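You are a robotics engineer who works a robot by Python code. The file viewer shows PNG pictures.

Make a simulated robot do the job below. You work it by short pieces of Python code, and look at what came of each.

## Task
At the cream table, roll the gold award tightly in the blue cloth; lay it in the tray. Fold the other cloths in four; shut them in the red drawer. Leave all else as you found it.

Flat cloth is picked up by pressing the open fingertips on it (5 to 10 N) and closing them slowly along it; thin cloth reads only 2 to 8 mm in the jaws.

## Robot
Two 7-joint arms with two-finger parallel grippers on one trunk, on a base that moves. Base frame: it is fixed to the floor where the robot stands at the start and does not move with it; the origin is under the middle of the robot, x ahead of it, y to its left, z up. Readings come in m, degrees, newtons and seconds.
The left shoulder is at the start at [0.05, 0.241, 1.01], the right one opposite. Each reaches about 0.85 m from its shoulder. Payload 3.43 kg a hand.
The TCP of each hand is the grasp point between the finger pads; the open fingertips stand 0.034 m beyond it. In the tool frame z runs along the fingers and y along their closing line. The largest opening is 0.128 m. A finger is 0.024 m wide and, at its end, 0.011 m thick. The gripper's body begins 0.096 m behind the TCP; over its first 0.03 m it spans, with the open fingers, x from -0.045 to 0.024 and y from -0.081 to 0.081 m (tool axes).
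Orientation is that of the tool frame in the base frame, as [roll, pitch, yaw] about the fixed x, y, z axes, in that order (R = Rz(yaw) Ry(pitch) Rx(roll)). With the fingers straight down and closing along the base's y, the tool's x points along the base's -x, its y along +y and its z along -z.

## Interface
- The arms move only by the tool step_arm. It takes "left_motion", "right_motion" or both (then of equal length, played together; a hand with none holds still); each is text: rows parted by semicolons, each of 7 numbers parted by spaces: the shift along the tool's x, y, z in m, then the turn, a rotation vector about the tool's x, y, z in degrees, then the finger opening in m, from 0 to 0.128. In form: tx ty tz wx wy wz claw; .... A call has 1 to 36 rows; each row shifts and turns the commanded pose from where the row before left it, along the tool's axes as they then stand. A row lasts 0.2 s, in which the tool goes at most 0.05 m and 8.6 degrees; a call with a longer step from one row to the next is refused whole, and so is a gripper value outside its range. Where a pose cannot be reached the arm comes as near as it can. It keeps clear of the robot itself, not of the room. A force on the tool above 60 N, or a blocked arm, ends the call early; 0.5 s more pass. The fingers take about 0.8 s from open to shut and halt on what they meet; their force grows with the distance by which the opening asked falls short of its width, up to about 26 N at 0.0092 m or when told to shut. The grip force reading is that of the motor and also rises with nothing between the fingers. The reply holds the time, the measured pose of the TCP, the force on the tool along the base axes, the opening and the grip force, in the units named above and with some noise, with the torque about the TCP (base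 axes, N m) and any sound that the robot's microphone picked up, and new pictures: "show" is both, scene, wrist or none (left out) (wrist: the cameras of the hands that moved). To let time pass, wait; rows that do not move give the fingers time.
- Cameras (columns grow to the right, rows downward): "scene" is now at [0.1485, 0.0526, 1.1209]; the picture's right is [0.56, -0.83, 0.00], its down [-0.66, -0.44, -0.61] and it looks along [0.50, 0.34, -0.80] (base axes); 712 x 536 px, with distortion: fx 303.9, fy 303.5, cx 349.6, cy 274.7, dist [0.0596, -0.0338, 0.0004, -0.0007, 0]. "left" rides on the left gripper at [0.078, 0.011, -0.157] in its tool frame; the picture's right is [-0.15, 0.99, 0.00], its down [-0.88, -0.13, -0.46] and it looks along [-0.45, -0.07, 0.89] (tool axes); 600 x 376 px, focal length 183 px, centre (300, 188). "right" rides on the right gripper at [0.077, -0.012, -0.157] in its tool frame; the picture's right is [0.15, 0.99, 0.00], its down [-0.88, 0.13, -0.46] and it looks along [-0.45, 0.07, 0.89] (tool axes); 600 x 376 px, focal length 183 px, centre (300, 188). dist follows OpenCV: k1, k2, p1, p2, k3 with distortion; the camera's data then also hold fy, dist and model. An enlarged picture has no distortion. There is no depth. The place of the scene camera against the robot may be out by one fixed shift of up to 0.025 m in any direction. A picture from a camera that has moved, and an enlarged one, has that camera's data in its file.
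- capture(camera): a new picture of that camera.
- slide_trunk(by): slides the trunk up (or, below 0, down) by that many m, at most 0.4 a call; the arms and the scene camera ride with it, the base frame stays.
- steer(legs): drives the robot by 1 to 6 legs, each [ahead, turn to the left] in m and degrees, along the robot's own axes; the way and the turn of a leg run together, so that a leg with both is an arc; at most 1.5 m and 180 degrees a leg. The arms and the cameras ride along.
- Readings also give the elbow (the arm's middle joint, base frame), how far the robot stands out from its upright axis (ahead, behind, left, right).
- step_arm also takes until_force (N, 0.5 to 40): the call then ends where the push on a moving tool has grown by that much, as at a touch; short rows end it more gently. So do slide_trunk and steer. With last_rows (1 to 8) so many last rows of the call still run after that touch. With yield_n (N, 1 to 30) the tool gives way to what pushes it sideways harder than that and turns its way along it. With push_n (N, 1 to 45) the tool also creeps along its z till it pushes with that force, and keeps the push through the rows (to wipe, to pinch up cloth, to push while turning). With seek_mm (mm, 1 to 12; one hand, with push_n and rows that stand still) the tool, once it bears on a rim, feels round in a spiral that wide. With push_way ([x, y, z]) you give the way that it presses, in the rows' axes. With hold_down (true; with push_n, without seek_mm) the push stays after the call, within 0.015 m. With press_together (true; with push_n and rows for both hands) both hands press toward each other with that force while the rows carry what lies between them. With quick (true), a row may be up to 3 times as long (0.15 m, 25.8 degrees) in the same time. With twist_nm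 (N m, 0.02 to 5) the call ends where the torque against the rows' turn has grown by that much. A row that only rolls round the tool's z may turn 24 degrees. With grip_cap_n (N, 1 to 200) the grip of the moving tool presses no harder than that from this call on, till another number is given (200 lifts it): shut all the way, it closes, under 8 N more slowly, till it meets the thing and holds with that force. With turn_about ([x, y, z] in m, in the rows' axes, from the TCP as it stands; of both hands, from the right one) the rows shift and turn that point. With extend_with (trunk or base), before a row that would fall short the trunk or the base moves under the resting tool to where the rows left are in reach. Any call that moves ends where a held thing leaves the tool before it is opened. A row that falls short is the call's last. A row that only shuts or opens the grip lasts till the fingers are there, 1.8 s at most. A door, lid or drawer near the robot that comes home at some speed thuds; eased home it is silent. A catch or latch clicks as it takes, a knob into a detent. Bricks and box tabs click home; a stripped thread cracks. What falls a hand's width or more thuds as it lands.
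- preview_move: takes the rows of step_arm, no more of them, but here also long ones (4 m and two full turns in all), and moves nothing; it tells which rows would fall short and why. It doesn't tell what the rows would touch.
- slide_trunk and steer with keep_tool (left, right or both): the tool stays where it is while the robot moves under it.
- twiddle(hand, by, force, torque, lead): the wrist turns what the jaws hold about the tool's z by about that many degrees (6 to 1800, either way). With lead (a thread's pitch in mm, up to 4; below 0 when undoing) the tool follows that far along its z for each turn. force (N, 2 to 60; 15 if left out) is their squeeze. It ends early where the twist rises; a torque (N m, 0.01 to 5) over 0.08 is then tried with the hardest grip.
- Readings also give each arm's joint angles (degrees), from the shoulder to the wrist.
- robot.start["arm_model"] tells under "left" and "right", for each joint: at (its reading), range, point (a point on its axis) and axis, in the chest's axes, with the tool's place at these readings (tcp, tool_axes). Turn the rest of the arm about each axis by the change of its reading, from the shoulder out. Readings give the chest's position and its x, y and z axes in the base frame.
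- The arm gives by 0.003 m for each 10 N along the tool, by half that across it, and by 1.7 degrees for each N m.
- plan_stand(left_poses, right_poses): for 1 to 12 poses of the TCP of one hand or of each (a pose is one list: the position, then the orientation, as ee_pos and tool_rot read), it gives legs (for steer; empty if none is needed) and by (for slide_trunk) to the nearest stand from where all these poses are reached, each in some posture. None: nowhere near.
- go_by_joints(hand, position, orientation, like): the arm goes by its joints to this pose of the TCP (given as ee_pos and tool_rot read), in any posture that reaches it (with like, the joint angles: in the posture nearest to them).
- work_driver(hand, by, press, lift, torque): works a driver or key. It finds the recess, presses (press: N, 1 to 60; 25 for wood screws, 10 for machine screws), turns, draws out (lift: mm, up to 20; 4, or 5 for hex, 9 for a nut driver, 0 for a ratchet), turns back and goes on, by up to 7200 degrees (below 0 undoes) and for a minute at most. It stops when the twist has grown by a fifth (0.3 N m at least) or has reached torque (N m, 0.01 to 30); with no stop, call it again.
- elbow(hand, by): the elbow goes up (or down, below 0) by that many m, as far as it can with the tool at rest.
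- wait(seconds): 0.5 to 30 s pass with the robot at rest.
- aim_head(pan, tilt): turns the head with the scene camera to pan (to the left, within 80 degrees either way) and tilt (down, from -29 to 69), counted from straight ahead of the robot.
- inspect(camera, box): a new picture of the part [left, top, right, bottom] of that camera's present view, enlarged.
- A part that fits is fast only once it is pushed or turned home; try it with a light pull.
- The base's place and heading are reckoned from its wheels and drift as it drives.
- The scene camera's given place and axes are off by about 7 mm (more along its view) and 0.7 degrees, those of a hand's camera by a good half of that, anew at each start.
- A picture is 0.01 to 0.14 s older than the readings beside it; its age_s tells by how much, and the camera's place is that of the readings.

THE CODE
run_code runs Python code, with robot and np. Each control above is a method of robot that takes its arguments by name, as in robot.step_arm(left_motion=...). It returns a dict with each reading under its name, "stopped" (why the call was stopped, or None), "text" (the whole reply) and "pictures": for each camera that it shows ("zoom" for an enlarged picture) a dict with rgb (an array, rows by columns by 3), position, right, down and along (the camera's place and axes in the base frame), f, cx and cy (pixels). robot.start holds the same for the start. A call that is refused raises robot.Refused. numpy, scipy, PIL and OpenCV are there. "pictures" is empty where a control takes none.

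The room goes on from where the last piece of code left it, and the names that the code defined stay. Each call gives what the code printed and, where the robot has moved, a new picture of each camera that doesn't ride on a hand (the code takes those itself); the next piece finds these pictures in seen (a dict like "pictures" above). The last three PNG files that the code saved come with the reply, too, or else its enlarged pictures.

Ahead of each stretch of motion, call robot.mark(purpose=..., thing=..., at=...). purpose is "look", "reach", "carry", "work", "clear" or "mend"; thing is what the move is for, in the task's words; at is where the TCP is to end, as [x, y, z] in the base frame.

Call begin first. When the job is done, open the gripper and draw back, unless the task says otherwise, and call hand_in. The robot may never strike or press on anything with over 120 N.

Request:
begin()

```text
The code runs in /workdir/runs/start0.
clock: 0.0
left_ee_pos: [0.3712, 0.3629, 0.869]
left_tool_rot: [-180.0, 0.1, -179.9]
left_force: [0.0, 0.0, 0.0]
left_moment: [0.0, 0.0, 0.0]
left_width: 0.1281
left_finger_force: 0.0
left_joint angles: [-18.2, 117.1, 22.5, 116.3, 114.1, -80.7, 34.0]
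left_elbow: [0.114, 0.514, 1.145]
right_ee_pos: [0.3728, 0.015, 0.903]
right_tool_rot: [-179.9, -0.1, -179.9]
right_force: [0.0, 0.0, 0.0]
right_moment: [0.0, 0.0, 0.0]
right_width: 0.1281
right_finger_force: 0.1
right_joint angles: [106.1, 11.1, -83.8, 97.5, -72.9, 96.9, -91.8]
right_elbow: [0.345, -0.281, 1.097]
trunk travel left (down, up): [-0.181, 0.22]
robot x, y, heading: [0.0001, 0.0016, -0.1]
stands out: [0.42, 0.28, 0.59, 0.33]
chest position: [-0.0, -0.0, 1.01]
chest axes: [[1.0, 0.0, 0.0], [0.0, 1.0, 0.0], [0.0, 0.0, 1.0]]
head pan, tilt: [33.8, 52.7]
at 0 s; pictures: scene
```

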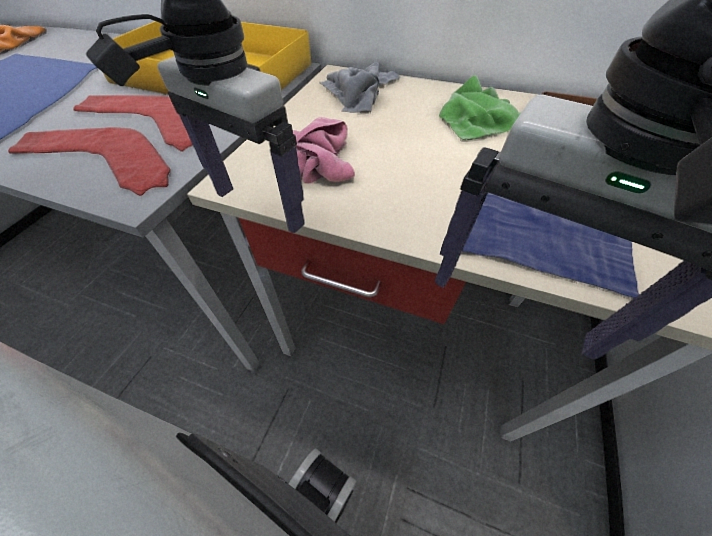

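```python
from PIL import Image
import cv2, json
print(robot.start.keys())
print(robot.start['arm_model'])
def save(p,name,scale=1):
    im=Image.fromarray(np.asarray(p['rgb']).astype(np.uint8))
    if scale!=1: im=im.resize((int(im.width*scale),int(im.height*scale)),Image.LANCZOS)
    im.save(name)
P={}
for c in ['left','right']:
    r=robot.capture(camera=c); P[c]=r['pictures'][c]; save(P[c],c+'.png',2)
    print({k:v for k,v in P[c].items() if k!='rgb'})
p=robot.start['pictures']['scene']; print({k:v for k,v in p.items() if k!='rgb'})
save(p,'scene.png',2)
```

```text
dict_keys(['stopped', 'text', 'clock', 'left_ee_pos', 'left_tool_rot', 'left_force', 'left_moment', 'left_width', 'left_finger_force', 'left_joint angles', 'left_elbow', 'right_ee_pos', 'right_tool_rot', 'right_force', 'right_moment', 'right_width', 'right_finger_force', 'right_joint angles', 'right_elbow', 'trunk travel left (down, up)', 'robot x, y, heading', 'stands out', 'chest position', 'chest axes', 'head pan, tilt', 'pictures', 'arm_model'])
{'left': {'at': [-18.19, 117.11, 22.52, 116.27, 114.11, -80.74, 33.99], 'range': [[-66.0, 170.0], [-23.0, 147.0], [-147.0, 147.0], [2.0, 144.0], [-164.0, 164.0], [-115.0, 115.0], [-172.0, 172.0]], 'point': [[0.05, 0.1768, 0.0], [0.05, 0.2412, 0.0], [0.0632, 0.3239, 0.0403], [0.1138, 0.5136, 0.1349], [0.2037, 0.4752, 0.1277], [0.3709, 0.3629, 0.0951], [0.371, 0.3629, 0.0401]], 'axis': [[0.0, -1.0, 0.0], [0.95, 0.0, -0.3122], [-0.1423, -0.8901, -0.433], [0.1072, 0.421, -0.9007], [-0.8194, 0.5505, 0.1598], [-0.5577, -0.83, -0.0008], [-0.0014, 0.0, 1.0]], 'slides': [False, False, False, False, False, False, False], 'tcp': [0.3712, 0.3629, -0.1409], 'tool_axes': [[-1.0, -0.0016, -0.0014], [-0.0016, 1.0, 0.0], [0.0014, 0.0, -1.0]]}, 'right': {'at': [106.1, 11.08,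 -83.85, 97.49, -72.89, 96.9, -91.78], 'range': [[-66.0, 170.0], [-23.0, 147.0], [-147.0, 147.0], [2.0, 144.0], [-164.0, 164.0], [-115.0, 115.0], [-172.0, 172.0]], 'point': [[0.05, -0.1767, 0.0], [0.05, -0.2411, 0.0], [0.1377, -0.259, 0.0253], [0.3454, -0.2812, 0.0875], [0.3673, -0.1872, 0.1047], [0.3734, 0.0152, 0.129], [0.3732, 0.0152, 0.074]], 'axis': [[0.0, -1.0, 0.0], [0.2773, 0.0, -0.9608], [0.9429, -0.1922, 0.2721], [-0.2955, -0.1052, 0.9496], [0.0296, 0.9924, 0.1191], [-0.9996, 0.0296, 0.0021], [-0.0022, -0.0009, -1.0]], 'slides': [False, False, False, False, False, False, False], 'tcp': [0.3728, 0.015, -0.107], 'tool_axes': [[-1.0, -0.0015, 0.0022], [-0.0015, 1.0, -0.0009], [-0.0022, -0.0009, -1.0]]}}
{'position': array([0.2944, 0.3744, 1.0265]), 'right': array([ 0.1446,  0.9896, -0.0012]), 'down': array([ 0.8798, -0.1279,  0.4578]), 'along': array([ 0.4528, -0.0672, -0.8891]), 'f': 183.2, 'cx': 300.0, 'cy': 188.0, 'age_s': 0.034}
{'position': array([0.2961, 0.005 , 1.0597]), 'right': array([-0.1482,  0.989 , -0.0024]), 'down': array([0.8809, 0.133 , 0.4541]), 'along': array([ 0.4494,  0.0652, -0.891 ]), 'f': 183.2, 'cx': 300.0, 'cy': 188.0, 'age_s': 0.041}
{'position': array([0.1485, 0.0526, 1.1209]), 'right': array([ 0.5569, -0.8306,  0.    ]), 'down': array([-0.6607, -0.4429, -0.6061]), 'along': array([ 0.5034,  0.3375, -0.7954]), 'f': 303.9, 'cx': 349.6, 'cy': 274.7, 'fy': 303.5, 'dist': array([ 0.0596, -0.0338,  0.0004, -0.0007,  0.    ]), 'model': 'radial', 'age_s': 0.042}
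at 0 s; pictures: left.png, right.png, scene.png
```

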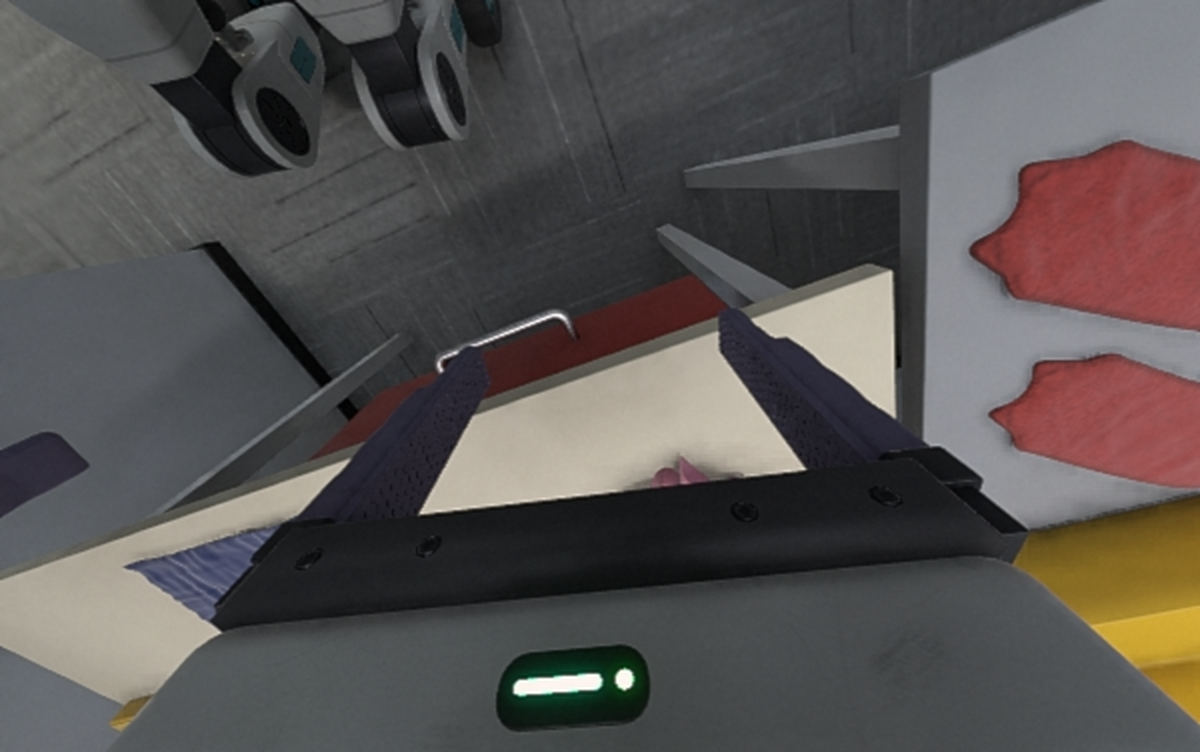

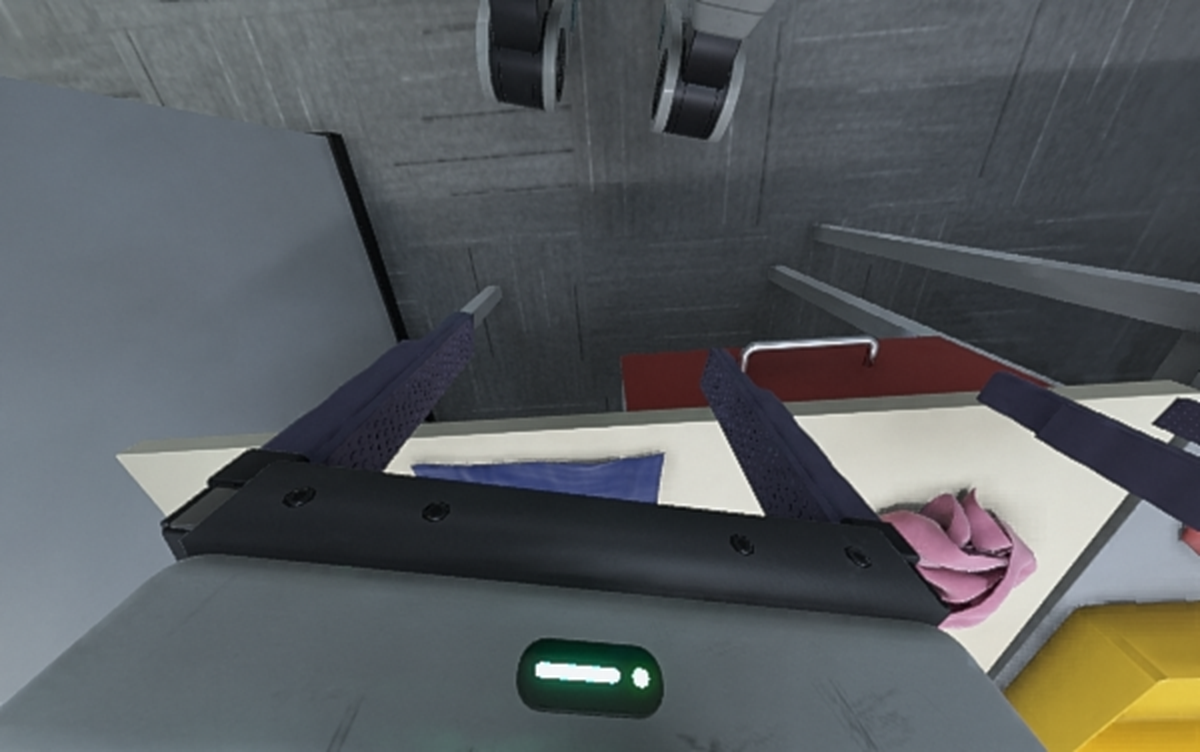

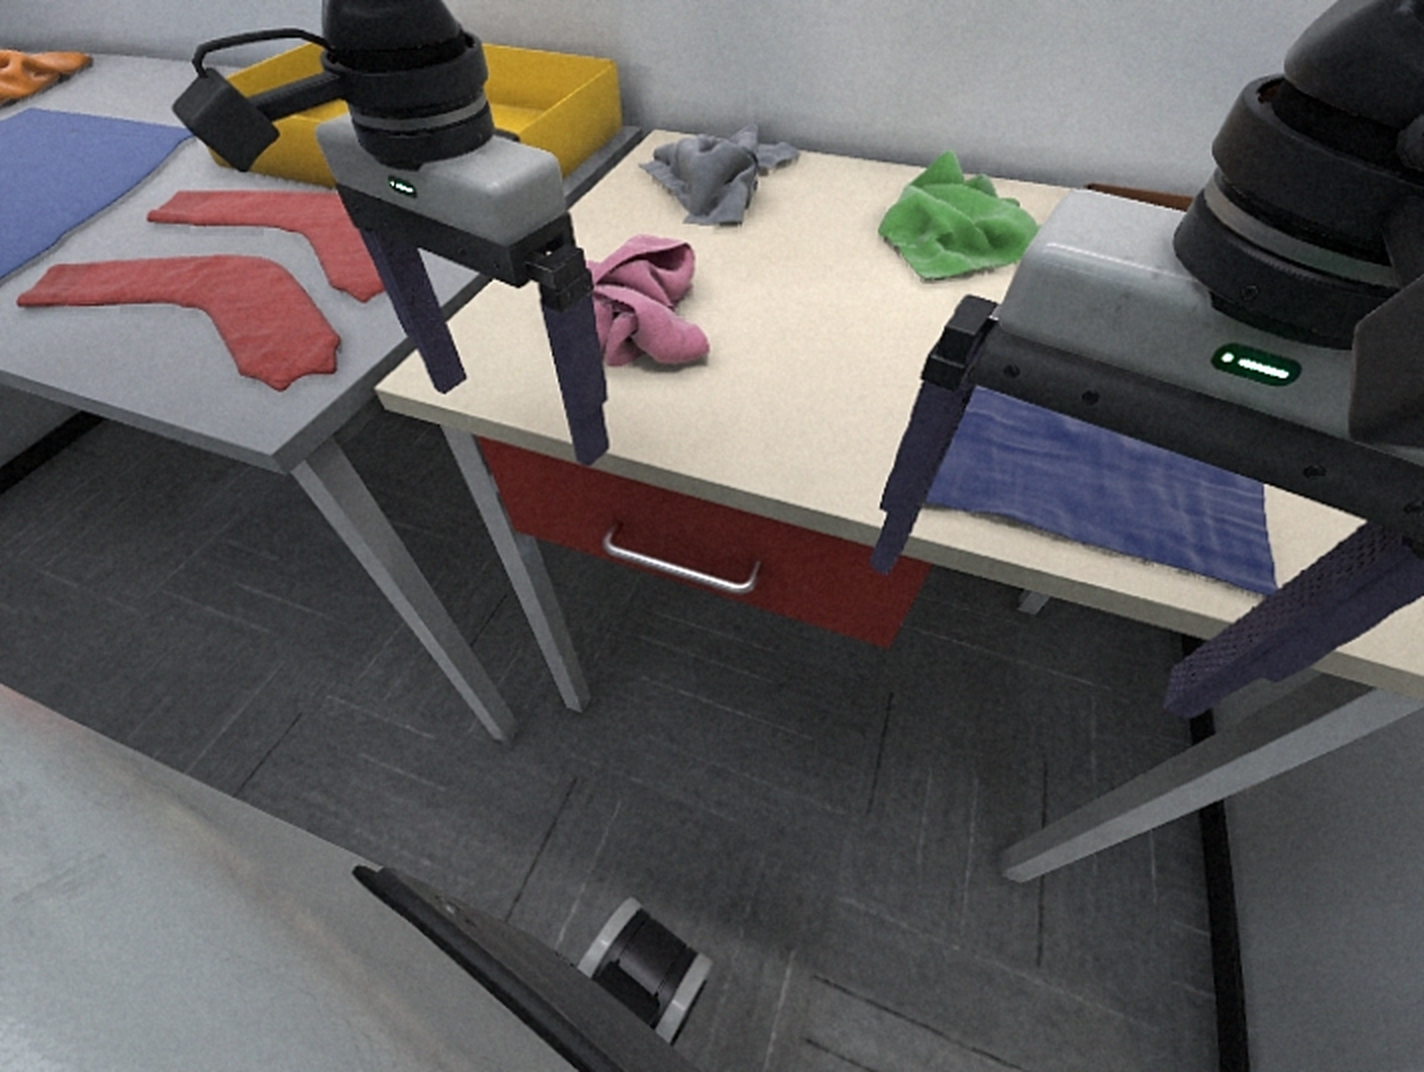

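```python
robot.mark(purpose="look", thing="cream table", at=[0.3728,0.015,0.903])
r=robot.aim_head(pan=-10, tilt=42)
print(r['text'])
S1=r['pictures']['scene']; save(S1,'scene.png',2)
print({k:v for k,v in S1.items() if k!='rgb'})
```

```text
clock: 1.5
left_ee_pos: [0.3712, 0.3629, 0.869]
left_tool_rot: [-180.0, 0.1, -179.9]
left_force: [0.0, 0.0, 0.0]
left_moment: [0.0, -0.01, 0.0]
left_width: 0.1281
left_finger_force: 0.1
left_joint angles: [-18.2, 117.1, 22.5, 116.3, 114.1, -80.7, 34.0]
left_elbow: [0.114, 0.514, 1.145]
right_ee_pos: [0.3728, 0.015, 0.903]
right_tool_rot: [-179.9, -0.1, -179.9]
right_force: [-0.3, 0.1, 0.1]
right_moment: [-0.02, -0.04, 0.01]
right_width: 0.1281
right_finger_force: 0.2
right_joint angles: [106.1, 11.1, -83.8, 97.5, -72.9, 96.9, -91.8]
right_elbow: [0.345, -0.281, 1.097]
trunk travel left (down, up): [-0.181, 0.22]
robot x, y, heading: [0.0001, 0.0016, -0.1]
stands out: [0.42, 0.28, 0.59, 0.33]
chest position: [-0.0, -0.0, 1.01]
chest axes: [[1.0, 0.0, 0.0], [0.0, 1.0, 0.0], [0.0, 0.0, 1.0]]
head pan, tilt: [-10.0, 42.0]
{'position': array([ 0.1766, -0.0189,  1.1399]), 'right': array([-0.1737, -0.9848,  0.    ]), 'down': array([-0.6584,  0.1161, -0.7437]), 'along': array([ 0.7324, -0.1292, -0.6685]), 'f': 303.9, 'cx': 349.6, 'cy': 274.7, 'fy': 303.5, 'dist': array([ 0.0596, -0.0338,  0.0004, -0.0007,  0.    ]), 'model': 'radial', 'age_s': 0.022}
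at 2 s; pictures: scene, scene.png
```

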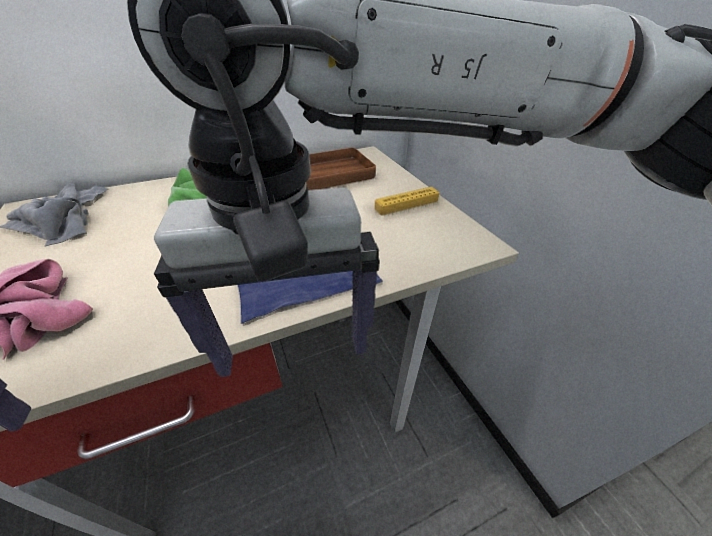

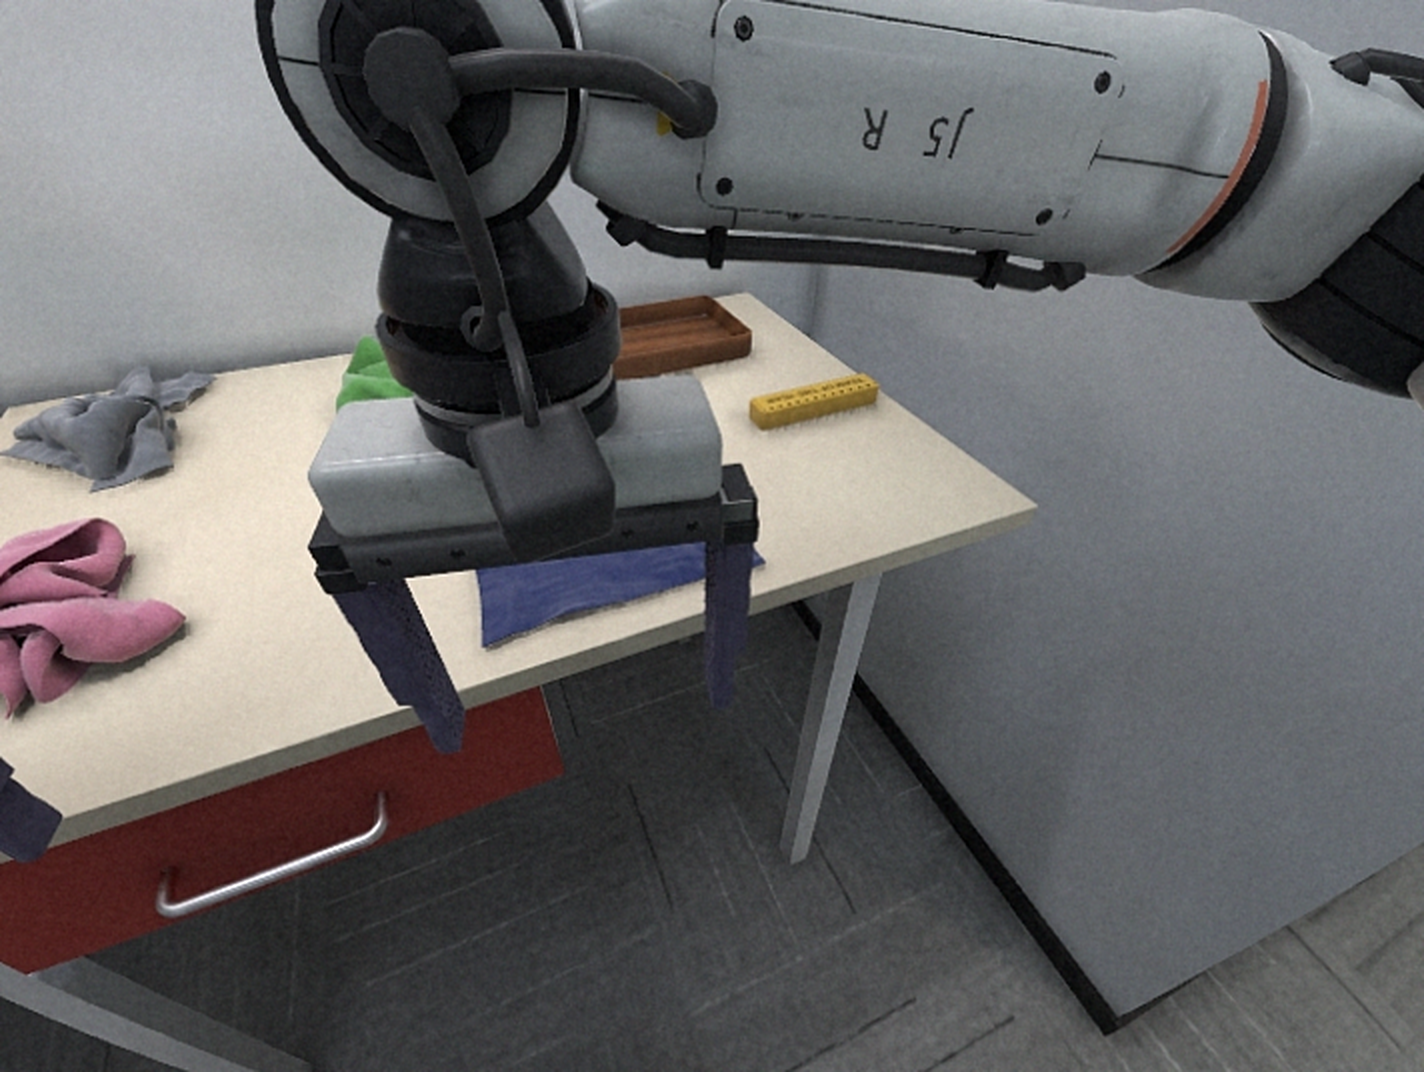

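```python
from scipy.spatial.transform import Rotation as Rot
np.set_printoptions(precision=4,suppress=True,linewidth=160)
S0=robot.start['pictures']['scene']
def Kof(p): return np.array([[p['f'],0,p['cx']],[0,p.get('fy',p['f']),p['cy']],[0,0,1.]])
def ray(p,u,v):
    if 'dist' in p and p['dist'] is not None:
        xy=cv2.undistortPoints(np.array([[[u,v]]],float),Kof(p),np.array(p['dist'],float))[0,0]
    else: xy=[(u-p['cx'])/p['f'],(v-p['cy'])/p.get('fy',p['f'])]
    d=np.array(p['right'])*xy[0]+np.array(p['down'])*xy[1]+np.array(p['along'])
    return np.array(p['position'],float),d/np.linalg.norm(d)
def onz(p,u,v,z):
    o,d=ray(p,u,v); return o+d*(z-o[2])/d[2]
def proj(p,X):
    X=np.atleast_2d(np.array(X,float))-p['position']
    c=np.stack([X@p['right'],X@p['down'],X@p['along']],1)
    x=c[:,0]/c[:,2]; y=c[:,1]/c[:,2]
    if 'dist' in p and p['dist'] is not None:
        k1,k2,p1,p2,k3=p['dist']; r2=x*x+y*y; r2c=np.minimum(r2,2.5); f=1+k1*r2c+k2*r2c**2+k3*r2c**3
        x,y=x*f+2*p1*x*y+p2*(r2+2*x*x), y*f+p1*(r2+2*y*y)+2*p2*x*y
    return np.stack([x*p['f']+p['cx'],y*p.get('fy',p['f'])+p['cy']],1)
def tri(obs):
    A=np.zeros((3,3));b=np.zeros(3);rs=[]
    for p,u,v in obs:
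        o,d=ray(p,u,v);M=np.eye(3)-np.outer(d,d);A+=M;b+=M@o;rs.append((o,M))
    X=np.linalg.solve(A,b)
    return X,np.array([np.linalg.norm(M@(X-o)) for o,M in rs])
L0,R0=P['left'],P['right']
print('table FL',tri([(S0,376/2,389/2),(L0,892/2,269/2),(R0,1200/2,392/2)][:2]))
print('table FR',tri([(S1,1036/2,506/2),(R0,117/2,456/2)]))
print('blue near right',tri([(S0,1277/2,593/2),(S1,765/2,562/2),(R0,411/2,465/2),(L0,125/2,567/2)]))
print('blue near left',tri([(S1,483/2,646/2),(R0,664/2,453/2)]))
print('handle L',tri([(S0,610/2,548/2),(S1,168/2,908/2),(R0,872/2,343/2),(L0,563/2,316/2)]))
print('handle R',tri([(S0,748/2,586/2),(S1,380/2,830/2),(R0,750/2,347/2),(L0,441/2,360/2)]))
print('drawer BR',tri([(S0,890/2,647/2),(S1,564/2,773/2),(R0,622/2,356/2)]))
```

```text
table FL (array([0.3833, 0.593 , 0.732 ]), array([0.0007, 0.0007]))
table FR (array([ 0.5897, -0.4239,  0.7754]), array([0.0056, 0.0056]))
blue near right (array([ 0.5518, -0.14  ,  0.7833]), array([0.0074, 0.0075, 0.0048, 0.0093]))
blue near left (array([0.5721, 0.1211, 0.6939]), array([0.006, 0.006]))
handle L (array([0.3982, 0.321 , 0.6684]), array([0.0083, 0.0068, 0.0117, 0.0053]))
handle R (array([0.4249, 0.1861, 0.6752]), array([0.0041, 0.0074, 0.0086, 0.0051]))
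drawer BR (array([0.5009, 0.0614, 0.5721]), array([0.0042, 0.0036, 0.0069]))
at 2 s; pictures: none, as the robot has not moved
```

```python
import time
r=robot.inspect(camera='scene',box=[355,165,465,235]); Z1=r['pictures']['zoom']; save(Z1,'z1.png')
r=robot.inspect(camera='scene',box=[285,130,405,210]); Z2=r['pictures']['zoom']; save(Z2,'z2.png')
r=robot.inspect(camera='scene',box=[0,165,240,365]); Z3=r['pictures']['zoom']; save(Z3,'z3.png')
print(Z1['rgb'].shape,{k:v for k,v in Z1.items() if k!='rgb'})
```

```text
(539, 712, 3) {'position': array([ 0.1766, -0.0189,  1.1399]), 'right': array([-0.1737, -0.9848,  0.    ]), 'down': array([-0.6584,  0.1161, -0.7437]), 'along': array([ 0.7324, -0.1292, -0.6685]), 'f': 1982.3, 'cx': -35.3, 'cy': 754.1, 'age_s': 0.022}
at 2 s; pictures: z1.png, z2.png, z3.png
```

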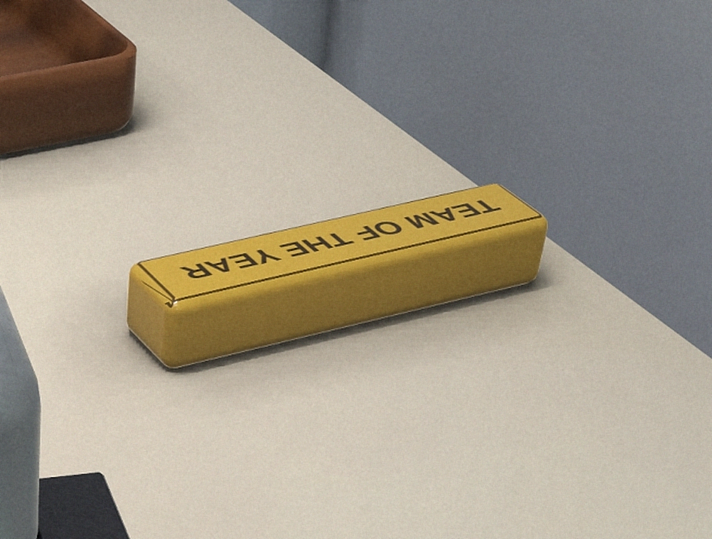

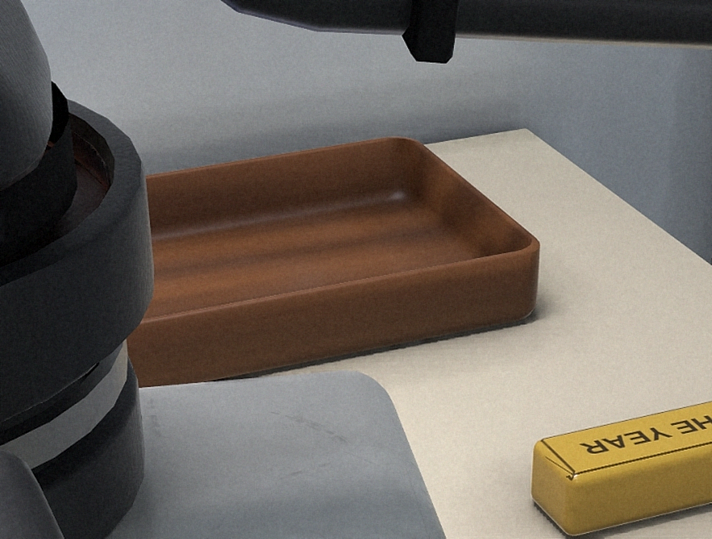

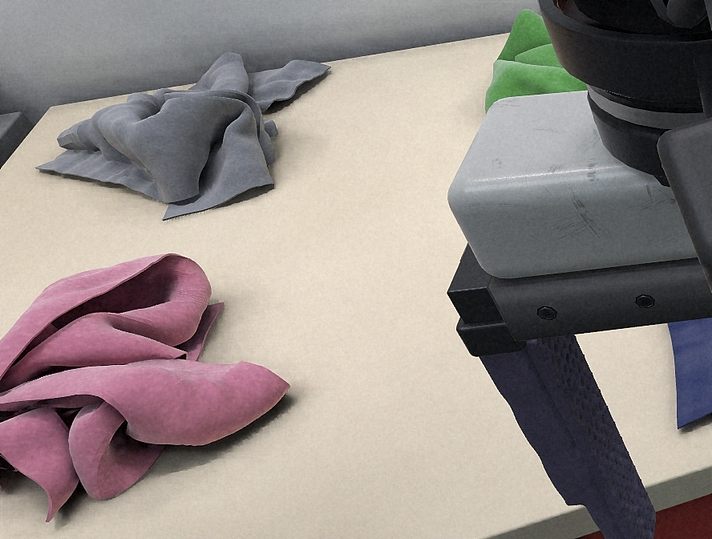

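```python
for z in (0.72,0.735,0.75):
    print('z',z)
    for n,obs in dict(FL=[(S0,376/2,389/2),(L0,892/2,269/2)],FR=[(S1,1036/2,506/2),(R0,117/2,456/2)],BL=[(S0,654/2,131/2),(Z3,51,106)],BR=[(Z2,526,129)],
        bNR=[(S0,1277/2,593/2),(S1,765/2,562/2),(R0,411/2,465/2),(L0,125/2,567/2)],bNL=[(S1,483/2,646/2),(R0,664/2,453/2)],
        aw=[(Z1,130,335),(Z1,172,372),(Z1,538,280)],tray=[(Z2,535,318)]).items():
        print(n,[onz(*o,z)[:2].round(3).tolist() for o in obs])
print('legs',onz(S1,796/2,862/2,0),onz(S0,1018/2,878/2,0),onz(R0,497/2,290/2,0),onz(S0,578/2,710/2,0),onz(R0,772/2,270/2,0),onz(L0,660/2,230/2,0))
print('wall',onz(S1,1115/2,1032/2,0),onz(R0,333/2,133/2,0),onz(L0,218/2,242/2,0), onz(S1,800/2,615/2,0))
print('gray table leg',onz(S0,505/2,742/2,0),onz(L0,686/2,178/2,0))
```

```text
z 0.72
FL [[0.39, 0.61], [0.388, 0.602]]
FR [[0.643, -0.48], [0.657, -0.516]]
BL [[1.094, 0.777], [1.083, 0.771]]
BR [[1.348, -0.32]]
bNR [[0.615, -0.17], [0.606, -0.162], [0.619, -0.175], [0.636, -0.295]]
bNL [[0.545, 0.107], [0.556, 0.118]]
aw [[0.881, -0.213], [0.849, -0.222], [0.895, -0.397]]
tray [[1.071, -0.259]]
z 0.735
FL [[0.381, 0.589], [0.383, 0.59]]
FR [[0.626, -0.463], [0.641, -0.493]]
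BL [[1.059, 0.75], [1.051, 0.743]]
BR [[1.306, -0.309]]
bNR [[0.597, -0.161], [0.591, -0.157], [0.604, -0.167], [0.62, -0.262]]
bNL [[0.532, 0.103], [0.544, 0.113]]
aw [[0.855, -0.206], [0.825, -0.215], [0.87, -0.383]]
tray [[1.039, -0.251]]
z 0.75
FL [[0.372, 0.568], [0.378, 0.579]]
FR [[0.61, -0.447], [0.625, -0.47]]
BL [[1.023, 0.723], [1.018, 0.715]]
BR [[1.264, -0.298]]
bNR [[0.58, -0.153], [0.576, -0.152], [0.59, -0.159], [0.603, -0.229]]
bNL [[0.519, 0.098], [0.533, 0.108]]
aw [[0.83, -0.199], [0.801, -0.208], [0.844, -0.37]]
tray [[1.007, -0.242]]
legs [ 0.5808 -0.2642  0.    ] [ 0.5899 -0.2723  0.    ] [ 0.5983 -0.2544  0.    ] [0.4062 0.5053 0.    ] [0.4255 0.5134 0.    ] [0.415  0.5141 0.    ]
wall [ 0.2736 -0.6572  0.    ] [ 0.2722 -0.657   0.    ] [ 0.2752 -0.6491  0.    ] [ 1.1398 -0.4447  0.    ]
gray table leg [0.2853 0.5768 0.    ] [0.3046 0.5859 0.    ]
at 2 s; pictures: none, as the robot has not moved
```

```python
r=robot.inspect(camera='left',box=[0,0,280,175]); ZL=r['pictures']['zoom']; save(ZL,'z1.png')
r=robot.inspect(camera='right',box=[200,0,420,138]); ZR=r['pictures']['zoom']; save(ZR,'z2.png')
print(robot.plan_stand(right_poses=[[0.85,-0.29,0.78,180,0,-167]]))
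```

```text
{'stopped': None, 'text': 'legs: [[0.3, 0.0], [0.0, 15.0]]\nby: 0.0', 'legs': [[0.3, 0.0], [0.0, 15.0]], 'by': 0.0, 'pictures': {}}
at 2 s; pictures: scene, z1.png, z2.png
```

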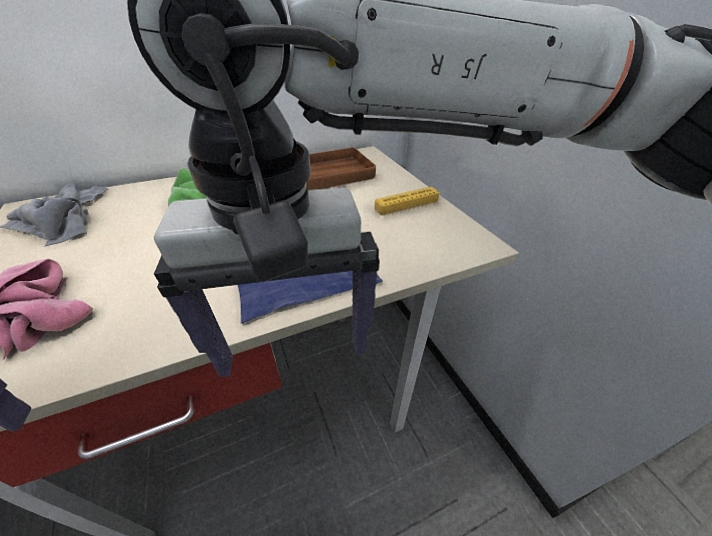

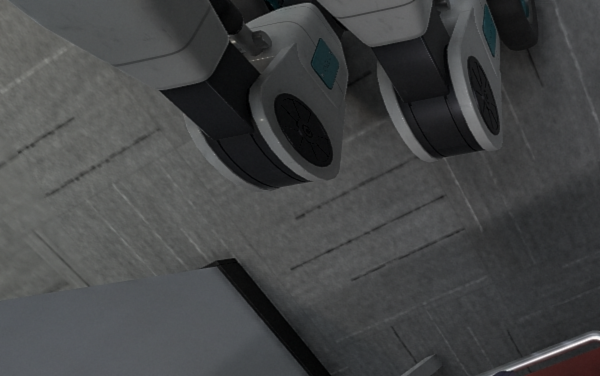

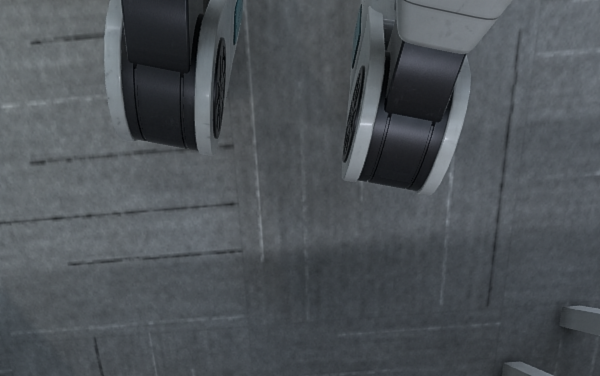

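```python
print(tri([(ZL,270,187),(ZR,165,147)]),tri([(ZL,460,155),(ZR,390,188),(S0,655/2,940/2)]))
print('hub',tri([(ZL,305,130),(ZR,220,88)]))
AM=robot.start['arm_model']
def rotm(ax,deg): return Rot.from_rotvec(np.array(ax)/np.linalg.norm(ax)*np.radians(deg)).as_matrix()
def fk_chest(hand,q):
    m=AM[hand]; R=np.eye(3); t=np.zeros(3); pts=[];axs=[]
    for i in range(7):
        p=np.array(m['point'][i]); a=np.array(m['axis'][i])
        pts.append(R@p+t); axs.append(R@a)
        Ri=rotm(a,q[i]-m['at'][i]); t=R@(p-Ri@p)+t; R=R@Ri
    return R@np.array(m['tcp'])+t, R@np.array(m['tool_axes']).T, np.array(pts), np.array(axs)
for h in('left','right'):
    x,Rm,pts,ax=fk_chest(h,[0,0,0,0,0,0,0]); print(h,x,'\n',Rm,'\n',pts,'\n',ax)
print(robot.preview_move(right_motion='0 0 0 0 0 0 0.128')['text'])
```

```text
(array([ 0.2079, -0.1235,  0.4204]), array([0.0029, 0.0029])) (array([0.1934, 0.1265, 0.3598]), array([0.0071, 0.0102, 0.0148]))
hub (array([ 0.1415, -0.0774,  0.3695]), array([0.0013, 0.0013]))
left [ 0.0499  0.2413 -0.8459] 
 [[-1.     -0.0001 -0.    ]
 [-0.0001  1.      0.0001]
 [ 0.      0.0001 -1.    ]] 
 [[ 0.05    0.1768  0.    ]
 [ 0.05    0.2412  0.    ]
 [ 0.05    0.2413 -0.0929]
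 [ 0.07    0.2412 -0.31  ]
 [ 0.0499  0.2412 -0.4059]
 [ 0.0499  0.2413 -0.6099]
 [ 0.05    0.2413 -0.6649]] 
 [[ 0.     -1.      0.    ]
 [ 1.      0.     -0.    ]
 [ 0.     -0.0001  1.    ]
 [ 0.     -1.     -0.0001]
 [ 0.     -0.0001  1.    ]
 [ 0.0001 -1.     -0.0001]
 [ 0.     -0.0001  1.    ]]
right [ 0.05   -0.2412 -0.846 ] 
 [[-1.      0.     -0.0001]
 [ 0.      1.     -0.    ]
 [ 0.0001 -0.     -1.    ]] 
 [[ 0.05   -0.1767  0.    ]
 [ 0.05   -0.2411  0.    ]
 [ 0.05   -0.2411 -0.093 ]
 [ 0.07   -0.2412 -0.31  ]
 [ 0.05   -0.2411 -0.406 ]
 [ 0.05   -0.2411 -0.61  ]
 [ 0.05   -0.2412 -0.665 ]] 
 [[ 0.     -1.      0.    ]
 [-1.      0.      0.    ]
 [-0.0001 -0.     -1.    ]
 [-0.0001 -1.0001  0.    ]
 [ 0.      0.     -1.    ]
 [-0.0001 -1.     -0.    ]
 [-0.0001 -0.     -1.    ]]
every row is in reach
at 2 s; pictures: scene
```

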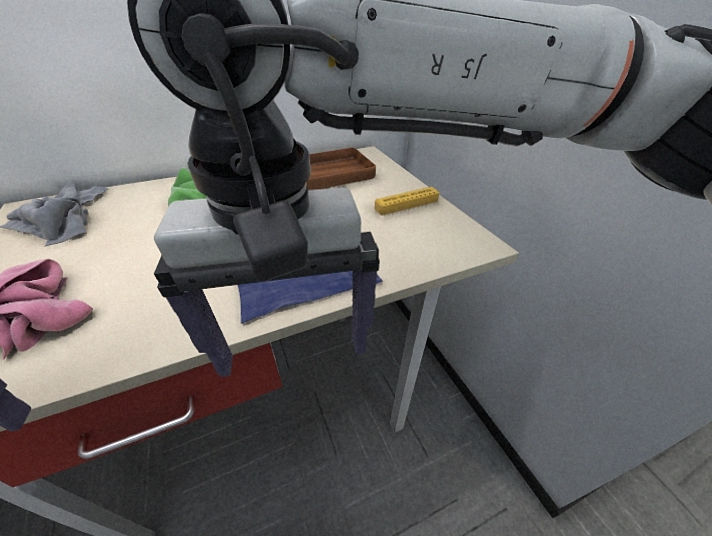

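```python
ST={}
def upd(r):
    for k,v in r.items():
        if k not in('pictures','text'): ST[k]=v
    return r
upd(robot.start)
def brief(r,hands=('left','right')):
    s=f"t={r.get('clock')} stopped={r.get('stopped')}"
    for h in hands:
        if h+'_ee_pos' in r:
            s+=f"\n {h}: pos {np.round(r[h+'_ee_pos'],4).tolist()} rot {r[h+'_tool_rot']} F {r[h+'_force']} w {r[h+'_width']} gf {r[h+'_finger_force']} q {r[h+'_joint angles']} elbow {r[h+'_elbow']}"
    print(s)
robot.mark(purpose="reach", thing="gold award", at=[0.6,0.1,1.05])
r=upd(robot.slide_trunk(by=0.14)); print(r['stopped'])
r=upd(robot.steer(legs=[[0.25,13.3]])); print(r['text'])
S2=r['pictures']['scene']
for c in ['left','right']:
    r=robot.capture(camera=c); P[c]=r['pictures'][c]; save(P[c],c+'.png',2)
```

```text
None
clock: 6.0
left_ee_pos: [0.5309, 0.4658, 1.0089]
left_tool_rot: [180.0, 0.1, -166.9]
left_force: [0.0, -0.7, 0.3]
left_moment: [0.06, -0.08, 0.03]
left_width: 0.1281
left_finger_force: 0.0
left_joint angles: [-18.1, 117.2, 22.5, 116.3, 114.2, -80.8, 34.0]
left_elbow: [0.246, 0.555, 1.285]
right_ee_pos: [0.611, 0.1275, 1.0425]
right_tool_rot: [-179.9, -0.1, -166.9]
right_force: [0.3, 1.0, 0.8]
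right_moment: [-0.13, 0.15, -0.01]
right_width: 0.1281
right_finger_force: 0.0
right_joint angles: [106.2, 11.1, -83.9, 97.5, -72.8, 96.9, -91.8]
right_elbow: [0.65, -0.167, 1.237]
trunk travel left (down, up): [-0.321, 0.08]
robot x, y, heading: [0.2512, 0.0282, 13.0]
stands out: [0.42, 0.28, 0.59, 0.33]
chest position: [0.251, 0.0291, 1.1495]
chest axes: [[0.9744, 0.2248, -0.0002], [-0.2248, 0.9744, -0.0001], [0.0002, 0.0001, 1.0]]
head pan, tilt: [-10.0, 42.0]
at 6 s; pictures: scene, left.png, right.png
```

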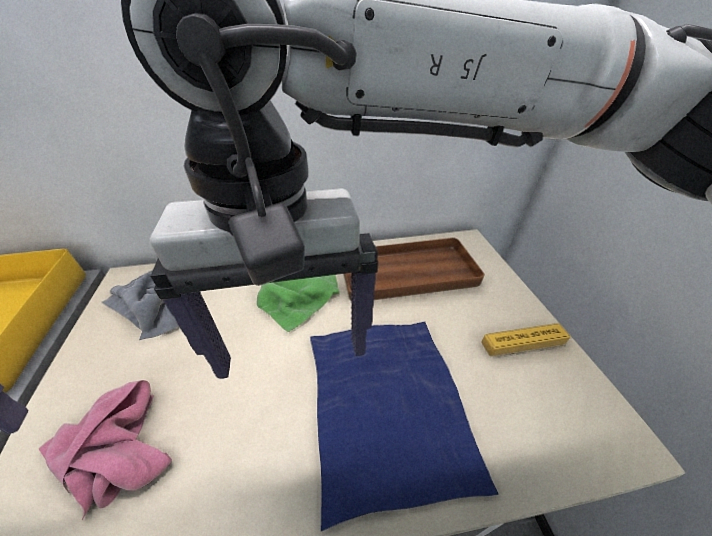

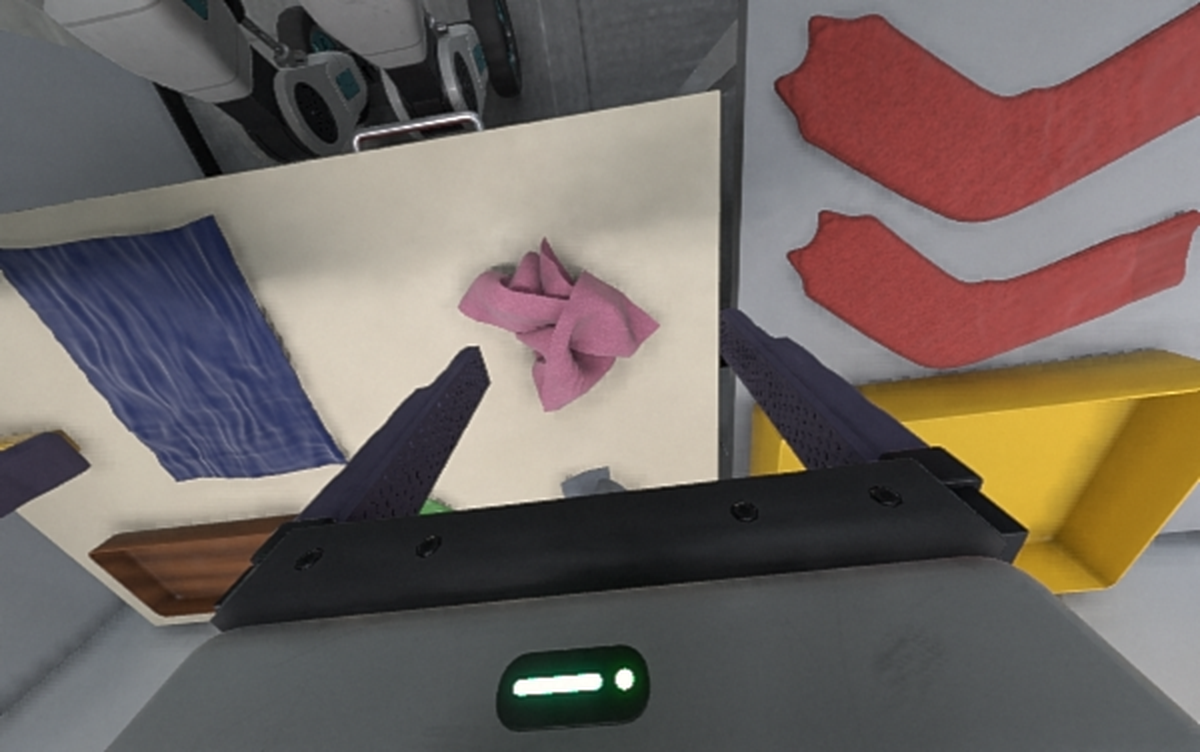

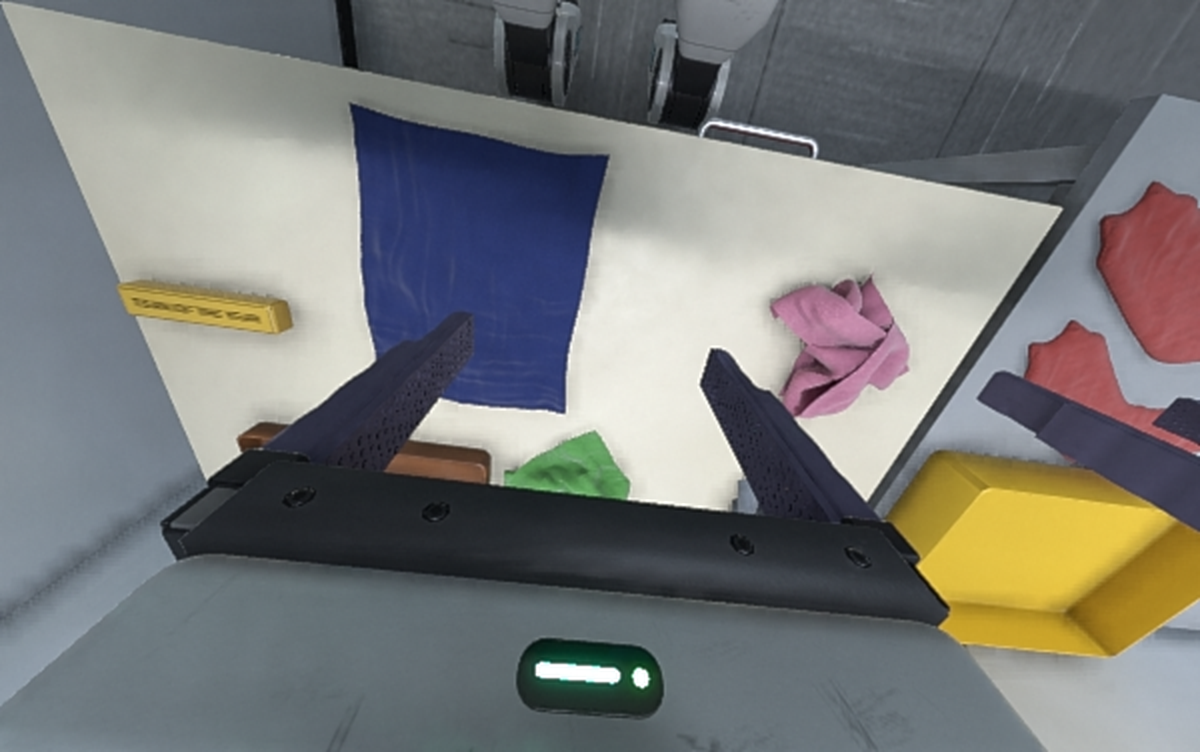

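```python
L2,R2=P['left'],P['right']
def zoom(cam,box):
    return robot.inspect(camera=cam,box=[int(b) for b in box])['pictures']['zoom']
def hires(cam,box=None,k=3,base=None):
    """mosaic of undistorted enlarged views -> one pinhole picture with k times the resolution"""
    if base is None: base=robot.capture(camera=cam)['pictures'][cam]
    H,W=base['rgb'].shape[:2]
    if box is None: box=[0,0,W,H]
    l,t,r_,b=[int(x) for x in box]
    out=dict(position=np.array(base['position']),right=np.array(base['right']),down=np.array(base['down']),along=np.array(base['along']),f=base['f']*k,cx=(base['cx']-l)*k,cy=(base['cy']-t)*k)
    ow,oh=int((r_-l)*k),int((b-t)*k)
    img=np.zeros((oh,ow,3),np.uint8); got=np.zeros((oh,ow),bool)
    tw,th=W/k,H/k
    nx=int(np.ceil((r_-l)/(tw*0.92))); ny=int(np.ceil((b-t)/(th*0.92)))
    for j in range(ny):
        for i in range(nx):
            cx=l+(i+0.5)*(r_-l)/nx; cy=t+(j+0.5)*(b-t)/ny
            x0=min(max(cx-tw/2,0),W-tw); y0=min(max(cy-th/2,0),H-th)
            z=zoom(cam,[x0,y0,x0+tw,y0+th])
            s=out['f']/z['f']
            M=np.array([[s,0,out['cx']-s*z['cx']+(s-1)*0.5],[0,s,out['cy']-s*z['cy']+(s-1)*0.5]])
            w=cv2.warpAffine(np.asarray(z['rgb']).astype(np.uint8),M,(ow,oh),flags=cv2.INTER_LINEAR,borderMode=cv2.BORDER_REPLICATE)
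            m=cv2.warpAffine(np.ones(z['rgb'].shape[:2],np.uint8),M,(ow,oh),flags=cv2.INTER_NEAREST)>0
            m2=m&~got; img[m2]=w[m2]; got|=m
    out['rgb']=img
    return out
t0=time.time()
HS=hires('scene',[0,200,712,536],k=2.5); save(HS,'hs.png')
HR=hires('right',[0,0,600,270],k=3); save(HR,'hr.png')
HL=hires('left',[0,30,400,320],k=3); save(HL,'hl.png')
print(time.time()-t0, robot.capture(camera='left').get('clock'))
```

```text
11.443551063537598 None
at 6 s; pictures: hs.png, hr.png, hl.png
```

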